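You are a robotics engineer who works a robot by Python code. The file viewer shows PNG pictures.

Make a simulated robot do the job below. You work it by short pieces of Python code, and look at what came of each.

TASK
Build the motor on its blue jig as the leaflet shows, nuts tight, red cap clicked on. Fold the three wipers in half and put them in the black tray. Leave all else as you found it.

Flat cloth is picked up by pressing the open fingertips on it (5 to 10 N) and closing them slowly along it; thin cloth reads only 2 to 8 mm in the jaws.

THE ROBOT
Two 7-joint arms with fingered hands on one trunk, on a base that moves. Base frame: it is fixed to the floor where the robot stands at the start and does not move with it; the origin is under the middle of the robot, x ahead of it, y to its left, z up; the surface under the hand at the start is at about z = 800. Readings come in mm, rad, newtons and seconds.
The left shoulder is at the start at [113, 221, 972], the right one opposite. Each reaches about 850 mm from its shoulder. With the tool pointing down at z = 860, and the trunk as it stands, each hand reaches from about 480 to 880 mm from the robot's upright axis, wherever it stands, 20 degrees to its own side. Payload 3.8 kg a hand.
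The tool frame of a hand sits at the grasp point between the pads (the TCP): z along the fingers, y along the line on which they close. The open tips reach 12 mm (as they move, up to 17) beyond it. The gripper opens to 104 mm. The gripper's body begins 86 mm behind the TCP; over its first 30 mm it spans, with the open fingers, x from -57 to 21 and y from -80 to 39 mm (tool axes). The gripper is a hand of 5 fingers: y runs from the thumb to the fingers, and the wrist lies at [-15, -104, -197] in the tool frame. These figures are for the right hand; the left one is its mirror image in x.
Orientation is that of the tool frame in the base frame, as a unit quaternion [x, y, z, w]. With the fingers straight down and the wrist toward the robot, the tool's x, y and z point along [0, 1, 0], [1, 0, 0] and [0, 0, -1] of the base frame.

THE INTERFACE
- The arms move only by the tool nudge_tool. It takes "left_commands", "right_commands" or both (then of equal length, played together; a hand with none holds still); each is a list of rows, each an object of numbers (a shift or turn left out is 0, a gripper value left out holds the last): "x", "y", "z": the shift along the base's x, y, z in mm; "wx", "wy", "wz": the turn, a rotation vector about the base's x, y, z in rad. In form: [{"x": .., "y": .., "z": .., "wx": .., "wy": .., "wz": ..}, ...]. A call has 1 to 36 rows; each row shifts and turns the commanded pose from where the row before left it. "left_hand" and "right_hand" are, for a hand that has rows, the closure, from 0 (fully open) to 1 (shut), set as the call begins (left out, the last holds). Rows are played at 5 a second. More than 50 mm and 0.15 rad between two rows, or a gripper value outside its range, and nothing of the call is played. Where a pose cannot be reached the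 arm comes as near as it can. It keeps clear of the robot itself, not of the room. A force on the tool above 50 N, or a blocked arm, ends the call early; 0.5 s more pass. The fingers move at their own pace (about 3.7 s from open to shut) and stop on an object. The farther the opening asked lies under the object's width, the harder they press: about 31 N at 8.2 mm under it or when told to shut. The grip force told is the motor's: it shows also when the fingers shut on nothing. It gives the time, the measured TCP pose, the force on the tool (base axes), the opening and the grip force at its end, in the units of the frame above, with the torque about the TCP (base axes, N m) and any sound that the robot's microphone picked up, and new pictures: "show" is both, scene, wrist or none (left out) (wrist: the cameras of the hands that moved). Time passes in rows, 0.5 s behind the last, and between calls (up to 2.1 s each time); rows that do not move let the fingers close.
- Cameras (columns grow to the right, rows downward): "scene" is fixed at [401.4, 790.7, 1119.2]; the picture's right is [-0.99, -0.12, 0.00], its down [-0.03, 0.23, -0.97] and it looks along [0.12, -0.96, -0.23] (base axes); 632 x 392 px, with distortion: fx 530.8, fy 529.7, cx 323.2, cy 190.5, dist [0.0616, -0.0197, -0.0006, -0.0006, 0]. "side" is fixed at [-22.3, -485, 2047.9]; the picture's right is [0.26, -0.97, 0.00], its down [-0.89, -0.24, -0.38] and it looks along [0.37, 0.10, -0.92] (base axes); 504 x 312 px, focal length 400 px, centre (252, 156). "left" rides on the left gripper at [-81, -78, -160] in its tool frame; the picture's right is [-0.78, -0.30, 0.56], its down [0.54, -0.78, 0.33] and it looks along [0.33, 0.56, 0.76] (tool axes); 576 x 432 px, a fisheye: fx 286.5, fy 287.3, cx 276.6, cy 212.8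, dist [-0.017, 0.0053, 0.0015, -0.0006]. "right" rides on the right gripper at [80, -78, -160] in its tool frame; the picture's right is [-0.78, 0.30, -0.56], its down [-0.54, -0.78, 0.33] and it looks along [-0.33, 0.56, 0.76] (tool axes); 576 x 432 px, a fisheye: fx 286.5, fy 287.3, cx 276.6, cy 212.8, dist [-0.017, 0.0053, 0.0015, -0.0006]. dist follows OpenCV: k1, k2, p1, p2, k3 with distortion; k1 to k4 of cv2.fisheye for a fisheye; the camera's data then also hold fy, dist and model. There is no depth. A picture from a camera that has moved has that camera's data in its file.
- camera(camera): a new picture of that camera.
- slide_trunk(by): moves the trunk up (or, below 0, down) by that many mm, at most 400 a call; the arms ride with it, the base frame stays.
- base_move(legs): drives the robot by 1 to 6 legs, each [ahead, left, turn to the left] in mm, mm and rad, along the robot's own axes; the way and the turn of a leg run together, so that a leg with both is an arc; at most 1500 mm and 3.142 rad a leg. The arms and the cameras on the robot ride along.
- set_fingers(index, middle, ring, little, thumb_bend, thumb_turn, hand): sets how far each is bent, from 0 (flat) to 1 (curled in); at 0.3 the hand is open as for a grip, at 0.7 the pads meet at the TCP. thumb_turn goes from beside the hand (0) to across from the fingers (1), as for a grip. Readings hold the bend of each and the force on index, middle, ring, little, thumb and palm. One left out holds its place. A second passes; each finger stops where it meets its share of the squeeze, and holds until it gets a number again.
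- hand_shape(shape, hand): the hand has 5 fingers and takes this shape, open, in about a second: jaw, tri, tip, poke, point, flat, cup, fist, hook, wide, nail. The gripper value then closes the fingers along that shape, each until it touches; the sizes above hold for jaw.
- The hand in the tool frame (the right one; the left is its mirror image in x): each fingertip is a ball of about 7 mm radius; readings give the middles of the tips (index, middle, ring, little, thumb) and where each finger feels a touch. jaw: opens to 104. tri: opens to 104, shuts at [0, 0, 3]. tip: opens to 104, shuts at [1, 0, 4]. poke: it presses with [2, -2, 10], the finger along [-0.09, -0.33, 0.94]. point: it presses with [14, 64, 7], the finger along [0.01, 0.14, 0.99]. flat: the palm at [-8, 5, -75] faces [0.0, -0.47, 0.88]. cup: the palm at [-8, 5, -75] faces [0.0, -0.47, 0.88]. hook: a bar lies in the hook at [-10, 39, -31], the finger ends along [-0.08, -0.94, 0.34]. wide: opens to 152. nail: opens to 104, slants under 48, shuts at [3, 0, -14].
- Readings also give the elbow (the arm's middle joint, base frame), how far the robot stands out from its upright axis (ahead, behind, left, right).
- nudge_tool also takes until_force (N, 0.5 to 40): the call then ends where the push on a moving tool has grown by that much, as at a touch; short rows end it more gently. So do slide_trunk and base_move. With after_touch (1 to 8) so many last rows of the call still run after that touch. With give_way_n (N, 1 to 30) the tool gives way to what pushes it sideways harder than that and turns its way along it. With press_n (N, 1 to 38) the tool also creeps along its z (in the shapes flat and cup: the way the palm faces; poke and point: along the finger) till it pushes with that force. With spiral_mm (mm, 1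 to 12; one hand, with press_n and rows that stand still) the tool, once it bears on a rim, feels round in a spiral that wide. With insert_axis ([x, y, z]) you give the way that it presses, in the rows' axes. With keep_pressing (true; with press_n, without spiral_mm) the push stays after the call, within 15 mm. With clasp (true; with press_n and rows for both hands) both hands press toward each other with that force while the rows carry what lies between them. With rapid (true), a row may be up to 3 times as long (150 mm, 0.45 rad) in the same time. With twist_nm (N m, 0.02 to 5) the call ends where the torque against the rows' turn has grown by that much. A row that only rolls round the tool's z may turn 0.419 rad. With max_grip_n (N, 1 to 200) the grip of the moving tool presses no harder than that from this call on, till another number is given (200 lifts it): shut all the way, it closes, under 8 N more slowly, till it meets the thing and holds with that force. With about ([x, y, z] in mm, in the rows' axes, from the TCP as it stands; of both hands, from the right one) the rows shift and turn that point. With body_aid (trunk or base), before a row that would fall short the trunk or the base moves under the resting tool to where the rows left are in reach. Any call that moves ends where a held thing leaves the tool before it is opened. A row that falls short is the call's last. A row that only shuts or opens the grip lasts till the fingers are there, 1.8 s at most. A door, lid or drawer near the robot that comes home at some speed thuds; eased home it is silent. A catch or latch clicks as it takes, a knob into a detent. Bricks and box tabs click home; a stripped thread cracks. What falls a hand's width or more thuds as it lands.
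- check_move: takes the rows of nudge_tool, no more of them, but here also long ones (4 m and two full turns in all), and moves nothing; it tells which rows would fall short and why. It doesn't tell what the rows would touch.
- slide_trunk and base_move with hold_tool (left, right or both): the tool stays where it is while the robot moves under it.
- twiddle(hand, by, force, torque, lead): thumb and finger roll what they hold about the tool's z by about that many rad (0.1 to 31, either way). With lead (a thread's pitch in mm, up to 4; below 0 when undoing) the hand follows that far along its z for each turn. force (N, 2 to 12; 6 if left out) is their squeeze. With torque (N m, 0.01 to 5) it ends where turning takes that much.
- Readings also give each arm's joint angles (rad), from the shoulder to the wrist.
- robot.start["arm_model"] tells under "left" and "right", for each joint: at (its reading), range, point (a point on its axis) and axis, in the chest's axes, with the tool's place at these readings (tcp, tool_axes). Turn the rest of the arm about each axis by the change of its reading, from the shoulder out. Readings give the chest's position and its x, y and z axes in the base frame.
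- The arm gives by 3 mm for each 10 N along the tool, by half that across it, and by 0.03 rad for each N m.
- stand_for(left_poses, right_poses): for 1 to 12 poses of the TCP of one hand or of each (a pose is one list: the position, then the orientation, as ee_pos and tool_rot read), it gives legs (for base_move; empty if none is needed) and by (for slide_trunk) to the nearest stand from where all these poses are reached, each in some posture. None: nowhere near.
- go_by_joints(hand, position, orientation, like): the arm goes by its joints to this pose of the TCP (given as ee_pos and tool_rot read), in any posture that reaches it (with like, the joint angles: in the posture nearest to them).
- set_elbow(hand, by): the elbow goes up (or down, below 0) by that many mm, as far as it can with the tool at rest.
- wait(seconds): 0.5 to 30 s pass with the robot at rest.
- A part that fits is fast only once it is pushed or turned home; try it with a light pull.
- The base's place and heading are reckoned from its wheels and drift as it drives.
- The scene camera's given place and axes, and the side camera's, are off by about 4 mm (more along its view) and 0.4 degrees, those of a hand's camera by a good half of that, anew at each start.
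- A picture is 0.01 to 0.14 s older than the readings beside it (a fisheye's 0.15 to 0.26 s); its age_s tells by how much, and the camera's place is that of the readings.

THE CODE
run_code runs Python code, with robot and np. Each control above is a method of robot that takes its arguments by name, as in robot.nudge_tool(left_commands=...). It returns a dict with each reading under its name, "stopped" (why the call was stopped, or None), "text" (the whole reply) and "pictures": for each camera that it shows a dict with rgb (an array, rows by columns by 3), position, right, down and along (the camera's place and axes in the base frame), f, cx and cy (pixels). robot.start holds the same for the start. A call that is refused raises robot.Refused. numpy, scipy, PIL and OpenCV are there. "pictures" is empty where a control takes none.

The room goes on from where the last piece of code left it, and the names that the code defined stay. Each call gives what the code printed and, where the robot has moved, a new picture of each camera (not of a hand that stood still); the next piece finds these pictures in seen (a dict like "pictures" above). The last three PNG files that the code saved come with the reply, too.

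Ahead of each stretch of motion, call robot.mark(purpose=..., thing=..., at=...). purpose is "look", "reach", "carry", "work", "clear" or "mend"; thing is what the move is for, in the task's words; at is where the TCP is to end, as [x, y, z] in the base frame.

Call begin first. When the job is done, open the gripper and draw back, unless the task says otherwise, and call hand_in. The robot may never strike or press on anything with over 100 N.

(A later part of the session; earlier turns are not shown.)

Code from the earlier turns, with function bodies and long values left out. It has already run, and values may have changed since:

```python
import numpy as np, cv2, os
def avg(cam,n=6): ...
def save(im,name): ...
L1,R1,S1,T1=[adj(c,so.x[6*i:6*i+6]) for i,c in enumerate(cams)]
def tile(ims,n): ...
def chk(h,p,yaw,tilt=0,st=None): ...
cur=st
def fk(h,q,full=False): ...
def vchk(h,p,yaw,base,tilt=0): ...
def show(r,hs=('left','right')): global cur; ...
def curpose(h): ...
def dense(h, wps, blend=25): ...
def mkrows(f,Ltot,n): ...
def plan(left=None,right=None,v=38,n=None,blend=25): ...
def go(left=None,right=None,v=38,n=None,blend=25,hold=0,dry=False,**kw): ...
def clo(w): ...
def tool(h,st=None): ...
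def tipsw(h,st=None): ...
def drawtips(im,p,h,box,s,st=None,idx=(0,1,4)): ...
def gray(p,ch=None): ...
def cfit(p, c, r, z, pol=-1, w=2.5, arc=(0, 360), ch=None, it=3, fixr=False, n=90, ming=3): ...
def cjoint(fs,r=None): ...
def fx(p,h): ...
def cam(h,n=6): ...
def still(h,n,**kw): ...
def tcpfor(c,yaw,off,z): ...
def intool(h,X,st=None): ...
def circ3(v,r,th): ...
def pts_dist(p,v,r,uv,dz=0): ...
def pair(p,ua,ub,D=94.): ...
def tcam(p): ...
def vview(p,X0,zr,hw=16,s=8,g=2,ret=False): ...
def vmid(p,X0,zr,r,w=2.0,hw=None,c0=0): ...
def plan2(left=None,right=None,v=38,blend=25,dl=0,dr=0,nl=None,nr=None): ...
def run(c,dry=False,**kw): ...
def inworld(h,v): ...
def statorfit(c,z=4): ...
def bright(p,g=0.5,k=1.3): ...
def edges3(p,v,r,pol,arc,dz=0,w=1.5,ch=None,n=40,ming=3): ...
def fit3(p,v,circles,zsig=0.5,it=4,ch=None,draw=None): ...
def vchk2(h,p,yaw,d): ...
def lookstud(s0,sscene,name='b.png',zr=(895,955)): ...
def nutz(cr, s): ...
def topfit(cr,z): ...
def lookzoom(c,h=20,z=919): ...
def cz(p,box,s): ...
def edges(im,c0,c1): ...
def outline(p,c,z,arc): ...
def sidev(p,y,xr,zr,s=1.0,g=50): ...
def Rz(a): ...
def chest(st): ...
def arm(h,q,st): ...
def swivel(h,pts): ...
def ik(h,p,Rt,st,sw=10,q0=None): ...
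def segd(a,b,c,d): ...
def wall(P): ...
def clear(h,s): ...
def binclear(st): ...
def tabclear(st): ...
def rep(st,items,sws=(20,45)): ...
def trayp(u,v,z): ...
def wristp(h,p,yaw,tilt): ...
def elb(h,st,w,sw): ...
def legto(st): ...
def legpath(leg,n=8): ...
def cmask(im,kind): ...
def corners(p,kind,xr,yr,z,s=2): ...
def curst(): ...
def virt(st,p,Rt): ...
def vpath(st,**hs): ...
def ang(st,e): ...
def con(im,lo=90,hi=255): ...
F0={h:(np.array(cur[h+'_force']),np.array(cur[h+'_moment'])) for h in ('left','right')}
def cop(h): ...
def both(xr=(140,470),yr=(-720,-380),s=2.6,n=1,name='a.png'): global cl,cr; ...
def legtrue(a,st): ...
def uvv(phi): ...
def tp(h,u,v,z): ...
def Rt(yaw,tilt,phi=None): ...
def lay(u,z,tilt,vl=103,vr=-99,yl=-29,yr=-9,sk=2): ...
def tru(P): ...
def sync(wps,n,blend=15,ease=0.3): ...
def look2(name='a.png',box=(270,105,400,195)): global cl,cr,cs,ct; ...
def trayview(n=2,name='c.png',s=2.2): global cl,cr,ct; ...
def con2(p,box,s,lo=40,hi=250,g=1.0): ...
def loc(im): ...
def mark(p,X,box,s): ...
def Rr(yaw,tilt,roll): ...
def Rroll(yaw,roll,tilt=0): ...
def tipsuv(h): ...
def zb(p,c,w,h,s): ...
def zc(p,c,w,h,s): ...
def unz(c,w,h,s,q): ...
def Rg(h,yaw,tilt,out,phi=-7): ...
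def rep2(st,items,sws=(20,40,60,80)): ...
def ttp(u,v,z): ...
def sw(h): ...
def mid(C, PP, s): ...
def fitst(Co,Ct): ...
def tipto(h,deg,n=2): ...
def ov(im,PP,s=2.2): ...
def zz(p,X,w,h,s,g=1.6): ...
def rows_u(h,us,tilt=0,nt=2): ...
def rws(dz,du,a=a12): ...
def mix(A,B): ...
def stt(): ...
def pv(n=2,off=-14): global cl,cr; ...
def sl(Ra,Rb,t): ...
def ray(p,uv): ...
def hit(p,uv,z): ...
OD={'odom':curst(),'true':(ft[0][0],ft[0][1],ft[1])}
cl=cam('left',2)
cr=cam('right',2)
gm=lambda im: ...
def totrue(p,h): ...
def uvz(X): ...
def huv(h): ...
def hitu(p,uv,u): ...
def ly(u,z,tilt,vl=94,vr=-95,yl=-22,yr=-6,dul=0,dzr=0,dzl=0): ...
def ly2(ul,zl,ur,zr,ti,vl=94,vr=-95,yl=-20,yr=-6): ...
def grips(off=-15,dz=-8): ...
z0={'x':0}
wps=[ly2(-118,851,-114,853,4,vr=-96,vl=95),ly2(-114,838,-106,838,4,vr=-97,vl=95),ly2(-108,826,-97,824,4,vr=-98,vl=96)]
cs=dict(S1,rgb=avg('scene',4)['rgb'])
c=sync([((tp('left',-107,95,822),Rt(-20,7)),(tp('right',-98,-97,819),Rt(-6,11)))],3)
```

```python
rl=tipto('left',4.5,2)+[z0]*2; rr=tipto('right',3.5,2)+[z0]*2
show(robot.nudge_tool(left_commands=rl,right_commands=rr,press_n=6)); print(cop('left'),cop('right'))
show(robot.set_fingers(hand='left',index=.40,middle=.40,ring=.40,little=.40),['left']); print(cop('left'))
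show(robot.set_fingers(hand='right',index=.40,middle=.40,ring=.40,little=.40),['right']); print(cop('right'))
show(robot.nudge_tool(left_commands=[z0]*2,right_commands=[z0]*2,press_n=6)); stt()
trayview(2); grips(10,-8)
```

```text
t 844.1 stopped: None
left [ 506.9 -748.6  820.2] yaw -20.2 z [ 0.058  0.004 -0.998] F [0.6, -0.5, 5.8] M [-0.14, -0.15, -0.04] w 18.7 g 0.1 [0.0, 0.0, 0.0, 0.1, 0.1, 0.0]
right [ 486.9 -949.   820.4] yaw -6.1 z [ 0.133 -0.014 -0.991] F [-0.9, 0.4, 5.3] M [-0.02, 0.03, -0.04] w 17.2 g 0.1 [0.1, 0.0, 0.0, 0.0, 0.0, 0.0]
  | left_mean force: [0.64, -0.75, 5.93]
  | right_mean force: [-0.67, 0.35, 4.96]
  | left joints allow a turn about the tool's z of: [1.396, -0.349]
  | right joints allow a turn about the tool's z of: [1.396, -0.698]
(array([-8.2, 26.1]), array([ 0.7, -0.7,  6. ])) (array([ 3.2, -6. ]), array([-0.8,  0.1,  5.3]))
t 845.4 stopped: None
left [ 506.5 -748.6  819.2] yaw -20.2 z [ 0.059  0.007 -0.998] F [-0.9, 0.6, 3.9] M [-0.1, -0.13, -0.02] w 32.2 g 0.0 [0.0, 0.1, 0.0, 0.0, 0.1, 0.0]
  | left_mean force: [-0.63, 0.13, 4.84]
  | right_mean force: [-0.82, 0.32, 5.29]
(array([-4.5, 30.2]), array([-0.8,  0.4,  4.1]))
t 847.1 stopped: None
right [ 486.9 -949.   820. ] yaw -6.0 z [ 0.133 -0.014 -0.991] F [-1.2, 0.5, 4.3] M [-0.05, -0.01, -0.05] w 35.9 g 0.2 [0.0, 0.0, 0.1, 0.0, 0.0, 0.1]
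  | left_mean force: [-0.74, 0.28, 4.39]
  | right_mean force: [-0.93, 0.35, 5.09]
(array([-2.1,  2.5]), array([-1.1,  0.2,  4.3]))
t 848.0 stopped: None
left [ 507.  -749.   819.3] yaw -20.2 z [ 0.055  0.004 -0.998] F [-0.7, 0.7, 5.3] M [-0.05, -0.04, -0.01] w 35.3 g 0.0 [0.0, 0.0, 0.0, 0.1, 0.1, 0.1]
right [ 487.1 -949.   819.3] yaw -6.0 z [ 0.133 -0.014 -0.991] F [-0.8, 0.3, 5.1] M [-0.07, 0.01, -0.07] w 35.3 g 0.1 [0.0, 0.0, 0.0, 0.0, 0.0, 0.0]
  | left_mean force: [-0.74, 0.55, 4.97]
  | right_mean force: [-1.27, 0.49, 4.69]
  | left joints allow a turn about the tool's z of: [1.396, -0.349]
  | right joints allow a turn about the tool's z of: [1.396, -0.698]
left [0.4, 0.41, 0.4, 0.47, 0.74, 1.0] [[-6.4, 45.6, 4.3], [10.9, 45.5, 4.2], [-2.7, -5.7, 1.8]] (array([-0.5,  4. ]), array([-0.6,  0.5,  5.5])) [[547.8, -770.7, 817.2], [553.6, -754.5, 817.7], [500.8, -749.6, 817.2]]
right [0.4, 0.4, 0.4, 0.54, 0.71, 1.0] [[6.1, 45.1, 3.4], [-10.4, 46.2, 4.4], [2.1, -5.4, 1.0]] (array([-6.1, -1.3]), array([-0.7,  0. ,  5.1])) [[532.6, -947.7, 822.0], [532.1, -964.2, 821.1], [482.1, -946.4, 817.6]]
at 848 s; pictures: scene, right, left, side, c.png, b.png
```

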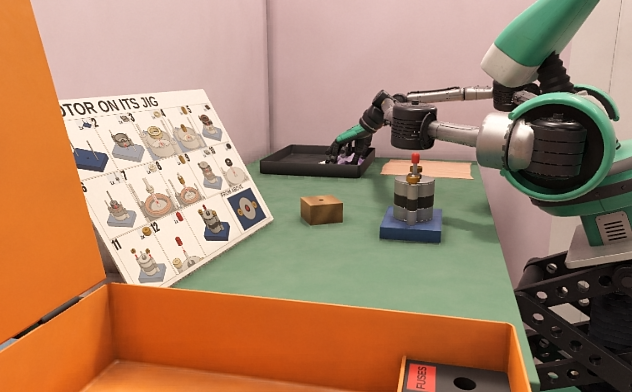

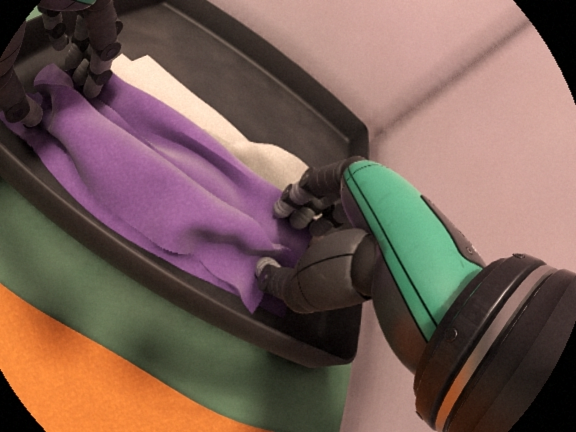

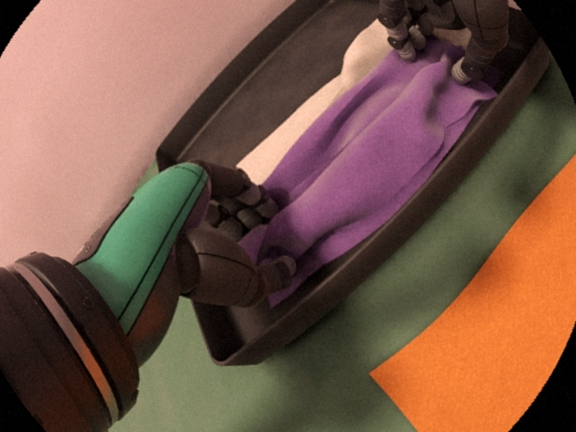

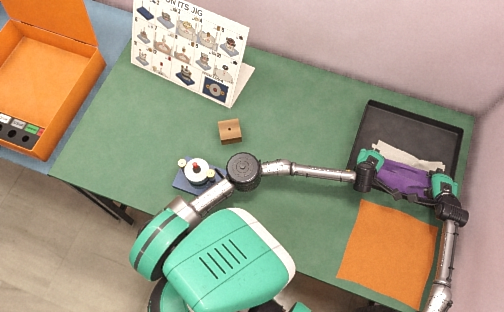

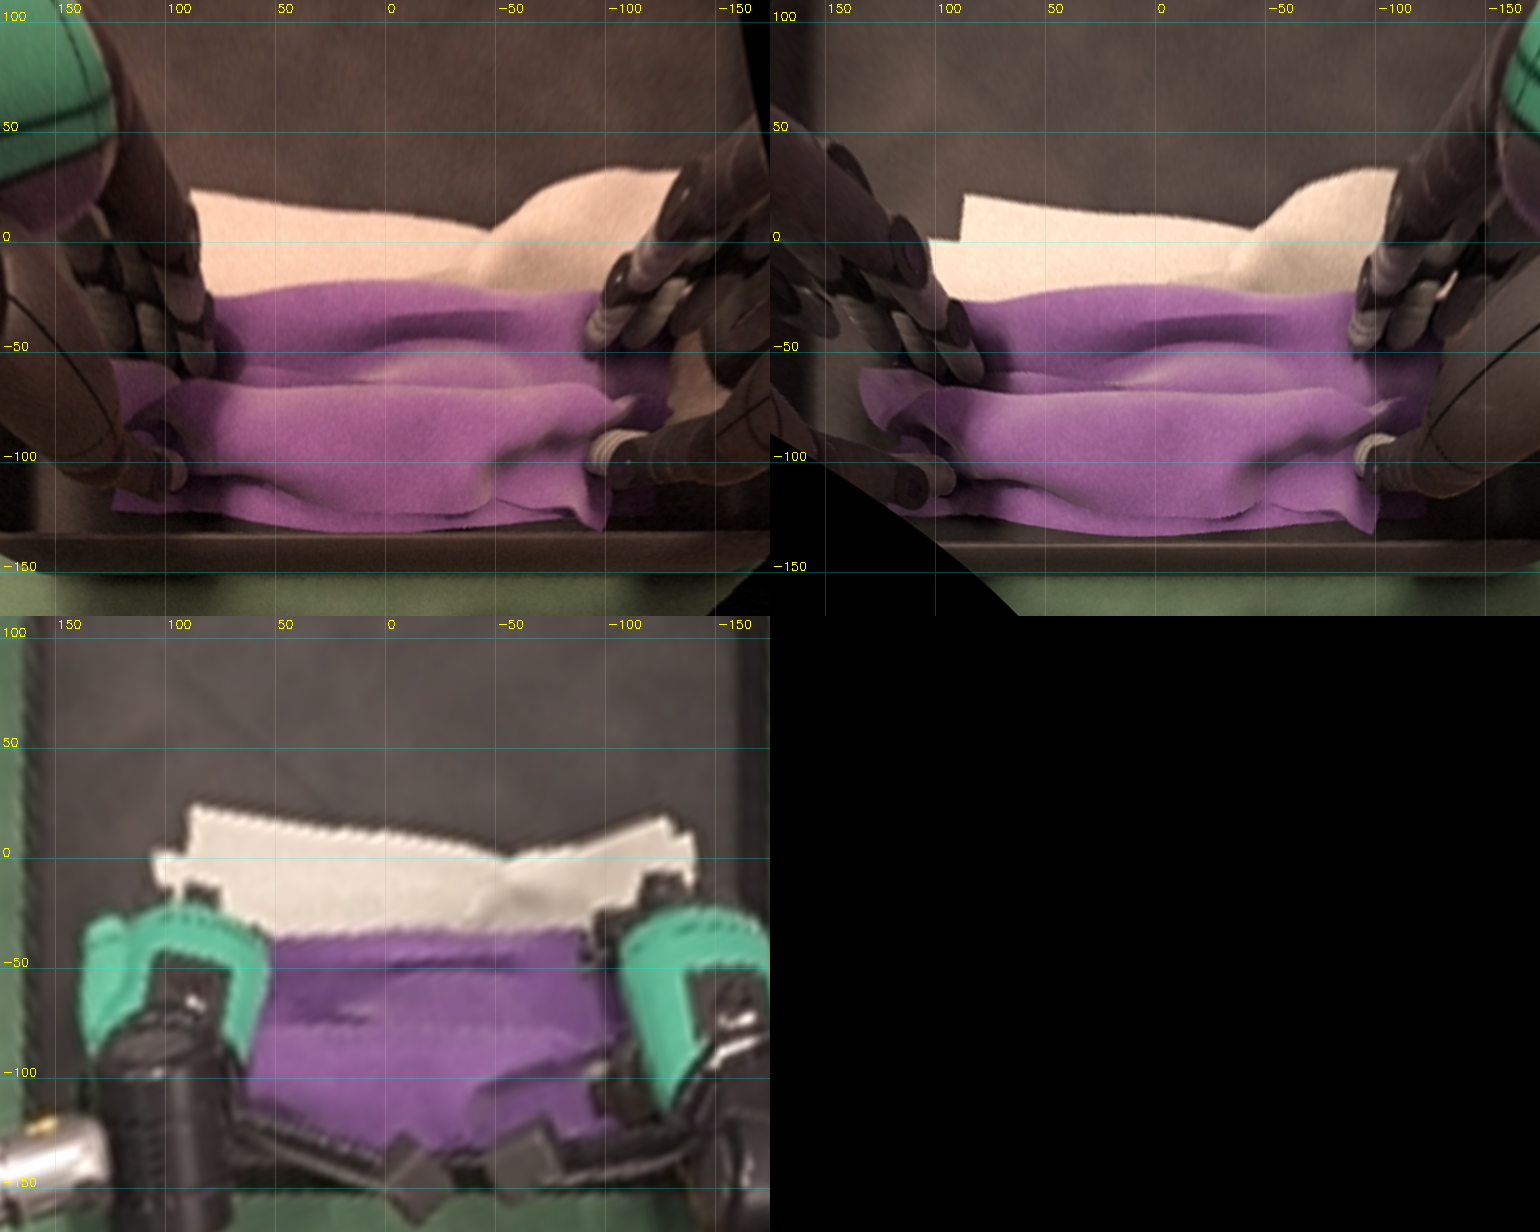

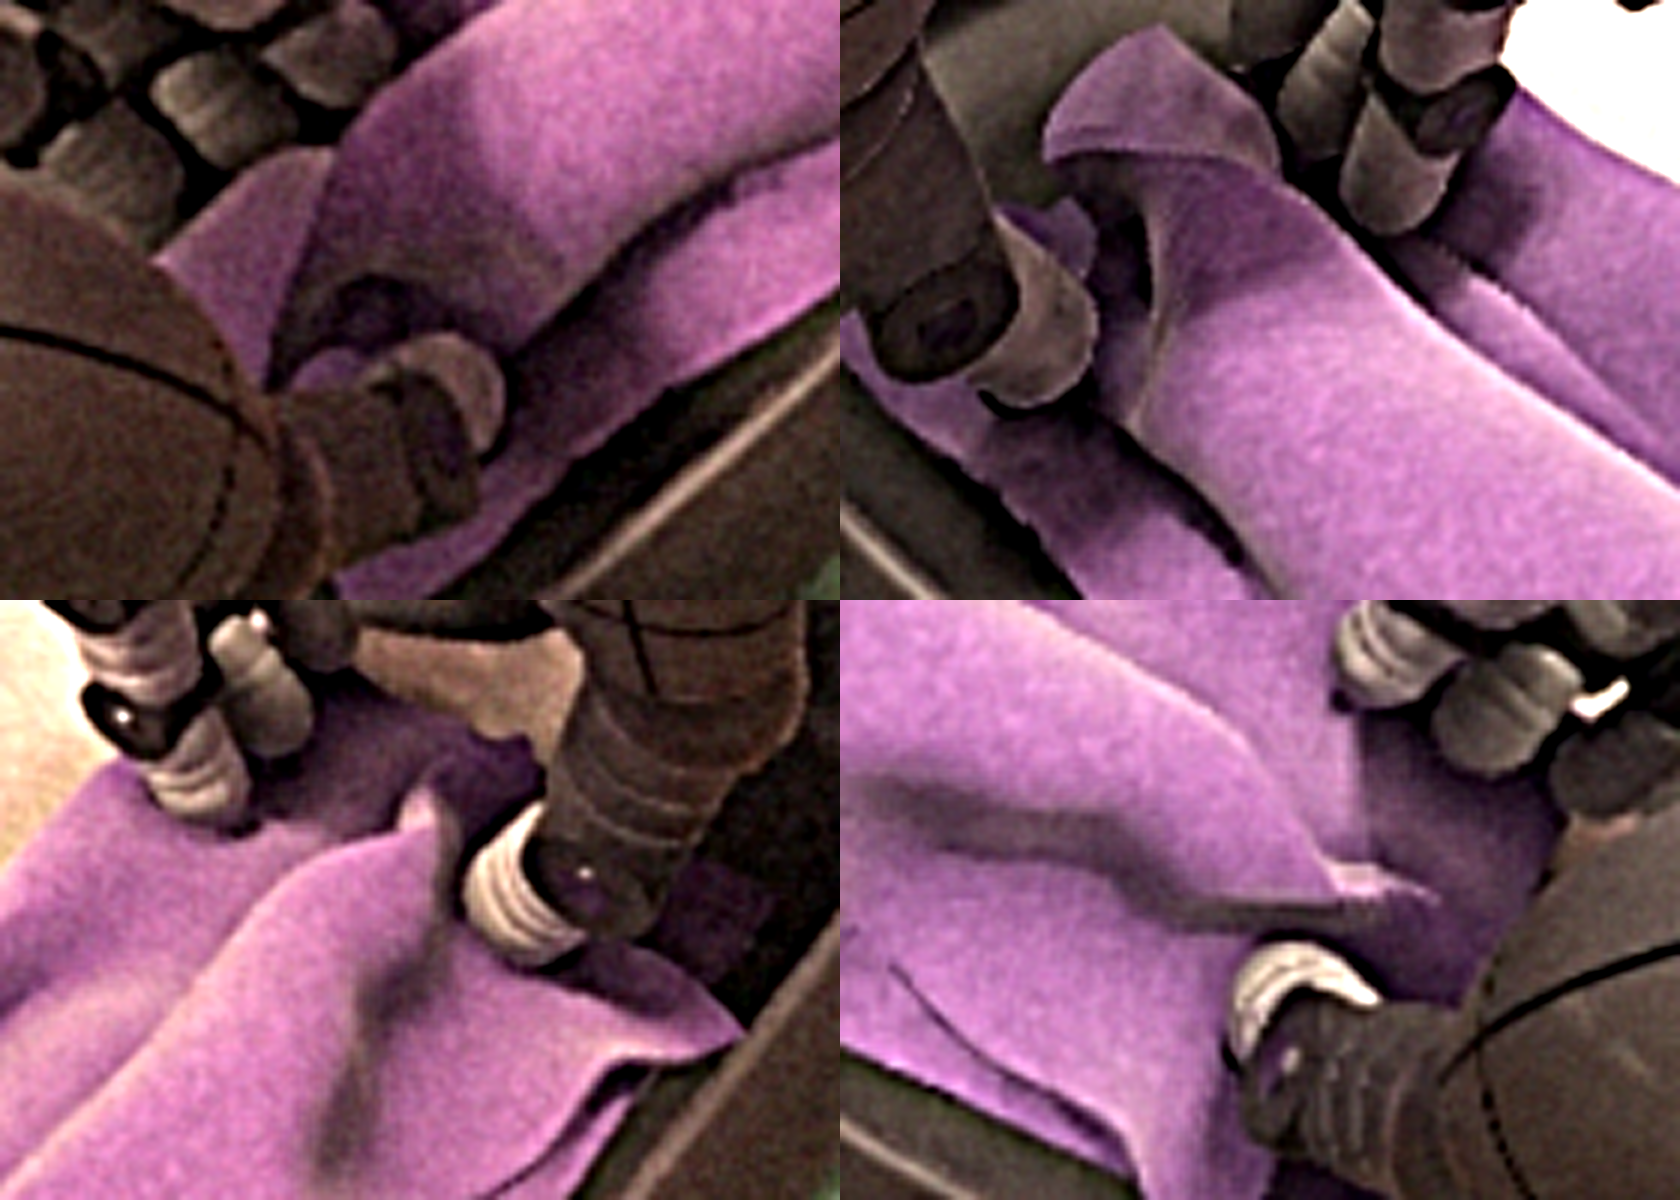

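```python
rl=tipto('left',1.3,2); rr=tipto('right',2.2,2)
show(robot.nudge_tool(left_commands=rl,right_commands=rr,press_n=7)); print(cop('left'),cop('right'))
show(robot.set_fingers(hand='left',index=.26,middle=.26,ring=.28),['left']); print(cop('left'))
show(robot.set_fingers(hand='right',index=.26,middle=.26,ring=.28),['right']); print(cop('right'))
show(robot.nudge_tool(left_commands=[z0]*2,right_commands=[z0]*2,press_n=7)); stt()
trayview(2); grips(15,-8)
```

```text
t 848.9 stopped: None
left [ 507.2 -748.6  818.9] yaw -20.2 z [ 0.044  0.011 -0.999] F [-0.6, 0.8, 6.5] M [-0.11, -0.21, -0.03] w 35.6 g 0.1 [0.0, 0.1, 0.0, 0.0, 0.0, 0.0]
right [ 487.3 -949.   819.3] yaw -6.1 z [ 0.101 -0.011 -0.995] F [-1.5, 0.3, 6.9] M [-0.05, 0.01, -0.05] w 34.3 g 0.2 [0.0, 0.0, 0.0, 0.1, 0.0, 0.0]
  | left joints allow a turn about the tool's z of: [1.396, -0.349]
  | right joints allow a turn about the tool's z of: [1.396, -0.698]
(array([-0. , 30.2]), array([-0.5,  0.6,  6.7])) (array([-1.6, -1.3]), array([-1.4,  0. ,  6.9]))
t 850.3 stopped: None
left [ 507.2 -748.8  817.9] yaw -20.2 z [ 0.04   0.013 -0.999] F [-0.9, 0.6, 4.9] M [-0.09, -0.12, -0.03] w 40.2 g 0.0 [0.0, 0.1, 0.0, 0.0, 0.1, 0.0]
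  | left_mean force: [-0.98, 0.64, 5.52]
  | right_mean force: [-1.36, 0.3, 6.83]
(array([-2.4, 21.8]), array([-0.8,  0.4,  5.1]))
t 851.9 stopped: None
right [ 487.6 -949.3  819.1] yaw -6.1 z [ 0.101 -0.011 -0.995] F [-1.3, 0.4, 6.5] M [-0.05, -0.01, -0.05] w 42.0 g 0.1 [0.0, 0.0, 0.0, 0.0, 0.0, 0.0]
  | left_mean force: [-0.76, 0.55, 5.05]
  | right_mean force: [-1.2, 0.32, 6.53]
(array([-1.4,  1.7]), array([-1.2,  0.1,  6.5]))
t 853.0 stopped: None
left [ 506.8 -748.   817.6] yaw -20.2 z [ 0.037  0.014 -0.999] F [-0.4, 0.2, 6.5] M [-0.05, -0.01, -0.01] w 49.9 g 0.0 [0.1, 0.1, 0.0, 0.0, 0.0, 0.1]
right [ 487.5 -949.3  819. ] yaw -6.1 z [ 0.101 -0.011 -0.995] F [-0.9, 0.3, 6.4] M [-0.04, 0.02, -0.05] w 51.4 g 0.0 [0.1, 0.1, 0.0, 0.0, 0.0, 0.1]
  | left_mean force: [-0.32, 0.24, 5.96]
  | right_mean force: [-1.01, 0.32, 6.31]
  | left joints allow a turn about the tool's z of: [1.396, -0.349]
  | right joints allow a turn about the tool's z of: [1.396, -0.698]
left [0.27, 0.26, 0.28, 0.41, 0.74, 1.0] [[-7.3, 61.7, 1.4], [11.2, 66.3, 3.0], [-2.8, -3.3, 1.1]] (array([-1.9, -0.9]), array([-0.3,  0. ,  6.7])) [[562.2, -776.2, 817.9], [573.0, -760.4, 816.9], [502.8, -749.5, 816.3]]
right [0.28, 0.26, 0.32, 0.54, 0.75, 1.0] [[6.8, 63.0, 0.9], [-11.2, 64.9, 2.5], [2.5, -2.6, 0.9]] (array([-0.3, -3.1]), array([-0.8,  0. ,  6.4])) [[550.6, -949.2, 824.5], [550.8, -967.3, 823.1], [485.3, -946.5, 817.8]]
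at 854 s; pictures: scene, right, left, side, c.png, b.png
```

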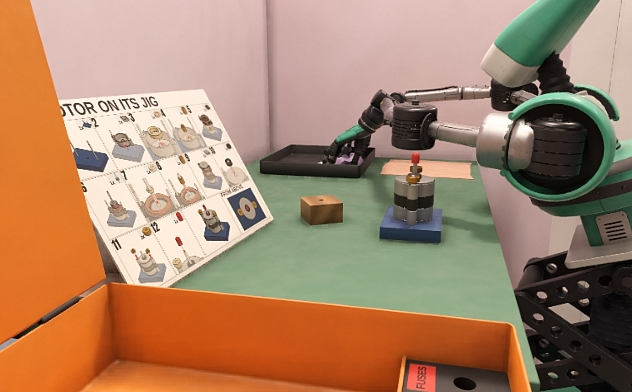

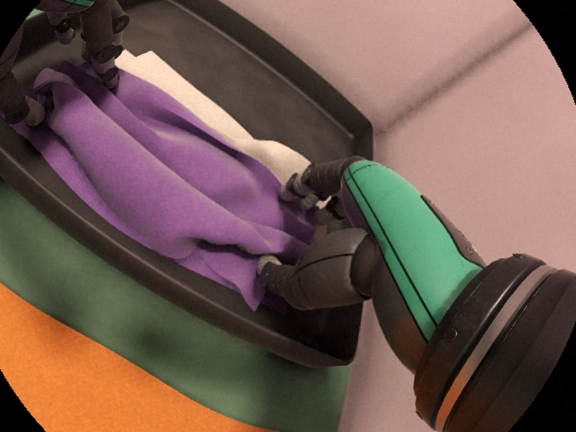

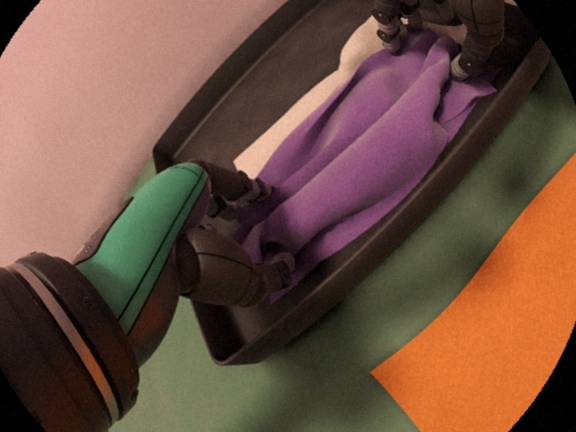

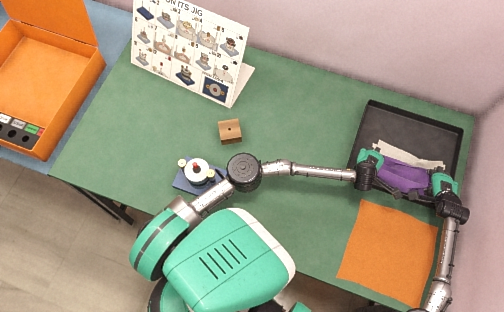

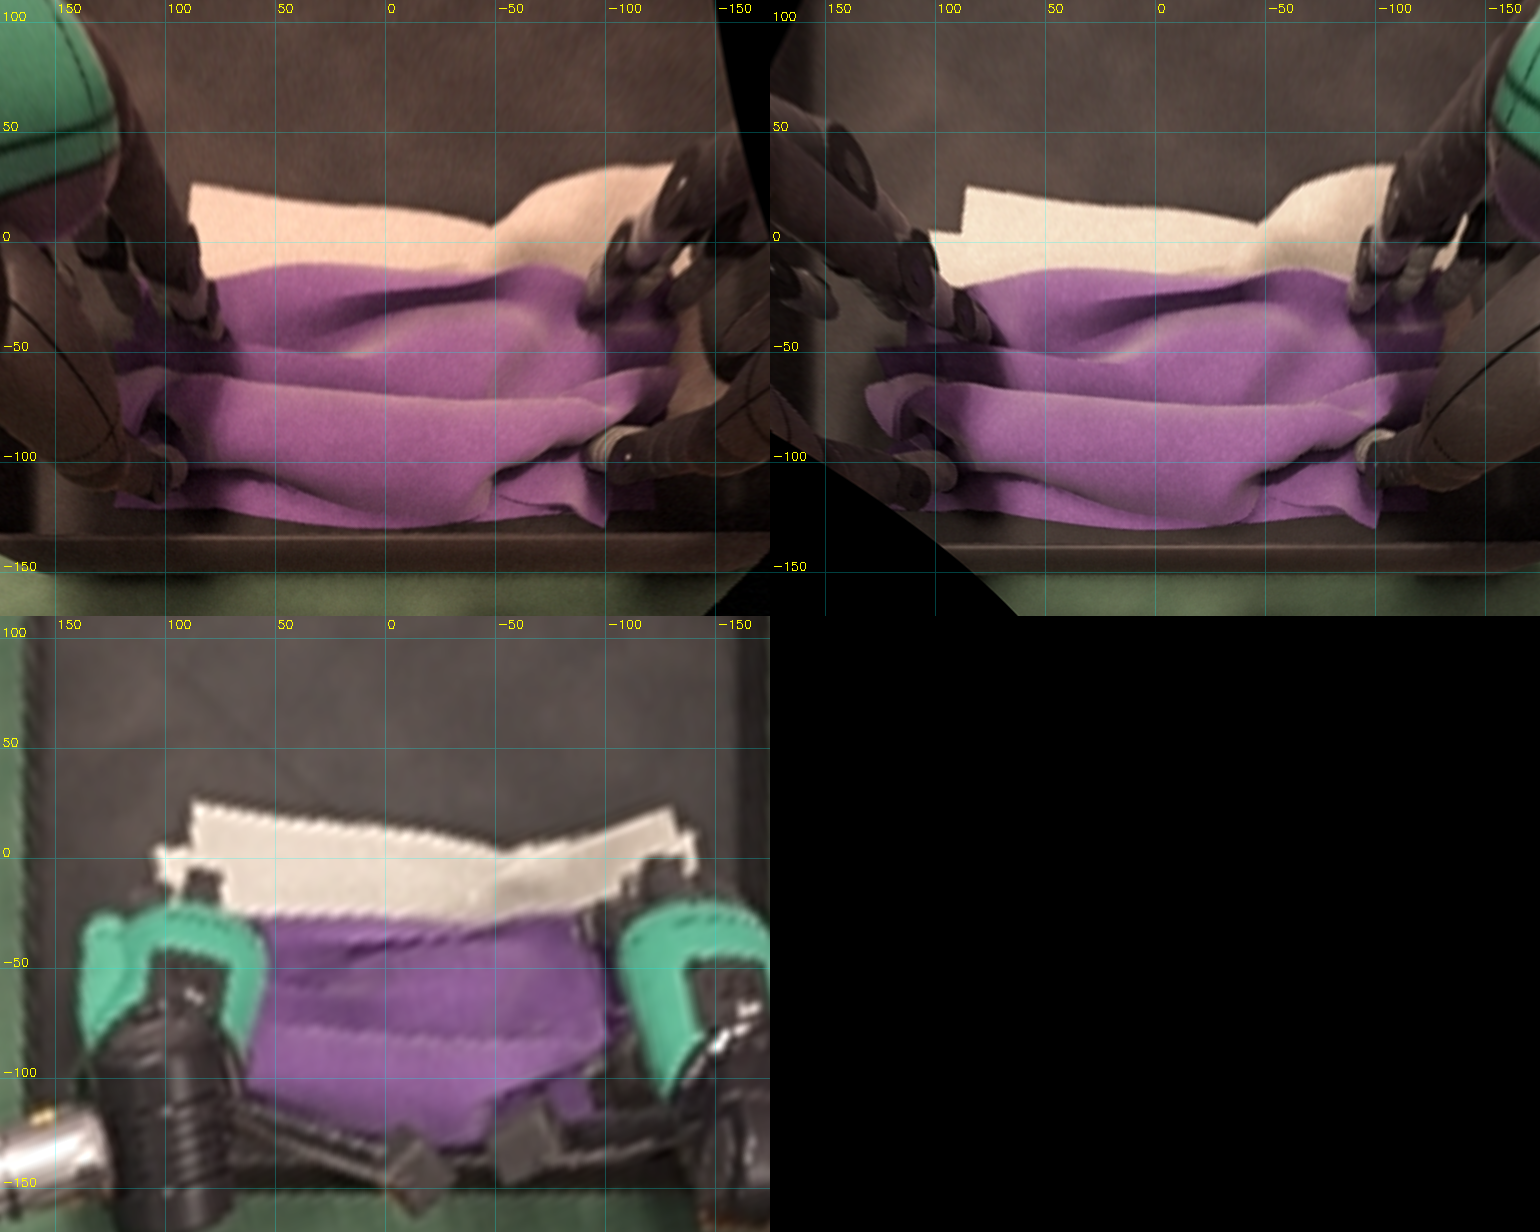

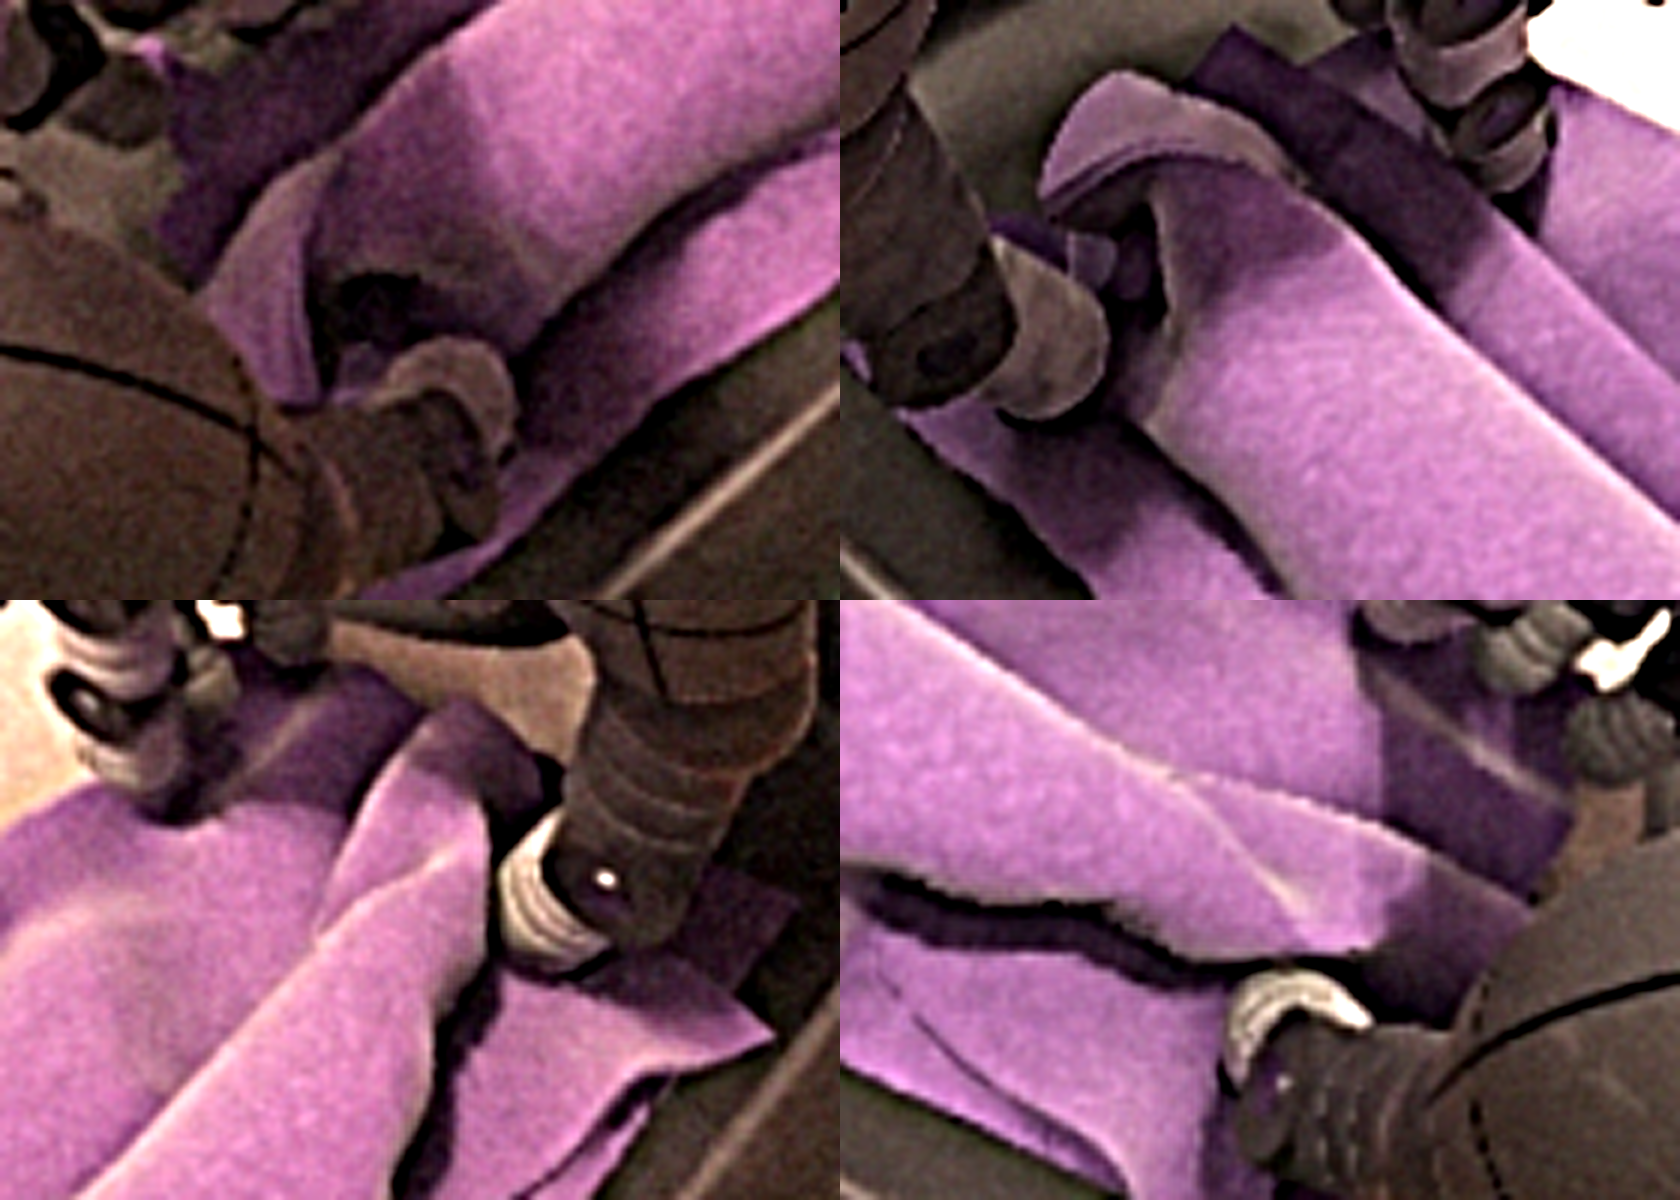

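```python
robot.mark(purpose='mend',thing='purple wiper',at=[532,-753,850])
c=sync([((tp('left',-106,95,838),Rt(-20,3)),(tp('right',-97,-97,838),Rt(-6,6))),((tp('left',-84,95,853),Rt(-15,3)),(tp('right',-82,-97,853),Rt(-6,4)))],7)
run(c)
trayview(2); cs=dict(S1,rgb=avg('scene',4)['rgb']); save(zz(cs,[540,-830,850],120,80,10,0.3),'a.png')
save(cv2.resize(gm(np.hstack([cl['rgb'][30:380,200:576],cr['rgb'][30:380,0:376]])),None,fx=2.3,fy=2.3,interpolation=cv2.INTER_CUBIC),'b.png')
```

```text
t 855.1 stopped: stopped in row 5 (left hand): the held thing left the tool; the commanded pose is now the measured one
left [ 519.9 -752.3  842.7] yaw -17.1 z [ 0.043 -0.001 -0.999] F [-0.1, -0.1, -0.1] M [-0.01, -0.02, 0.0] w 54.4 g 0.0 [0.0, 0.0, 0.1, 0.1, 0.0, 0.1]
right [ 496.3 -951.2  843.8] yaw -5.7 z [ 0.072 -0.011 -0.997] F [-0.5, 0.1, -0.1] M [-0.03, -0.08, -0.03] w 48.1 g 0.0 [0.0, 0.1, 0.0, 0.0, 0.1, 0.0]
  | left joints allow a turn about the tool's z of: [1.396, -0.349]
  | right joints allow a turn about the tool's z of: [1.222, -0.524]
  | stopped in row 5 (left hand): the held thing left the tool; the commanded pose is now the measured one
at 855 s; pictures: scene, right, left, side, c.png, a.png, b.png
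```

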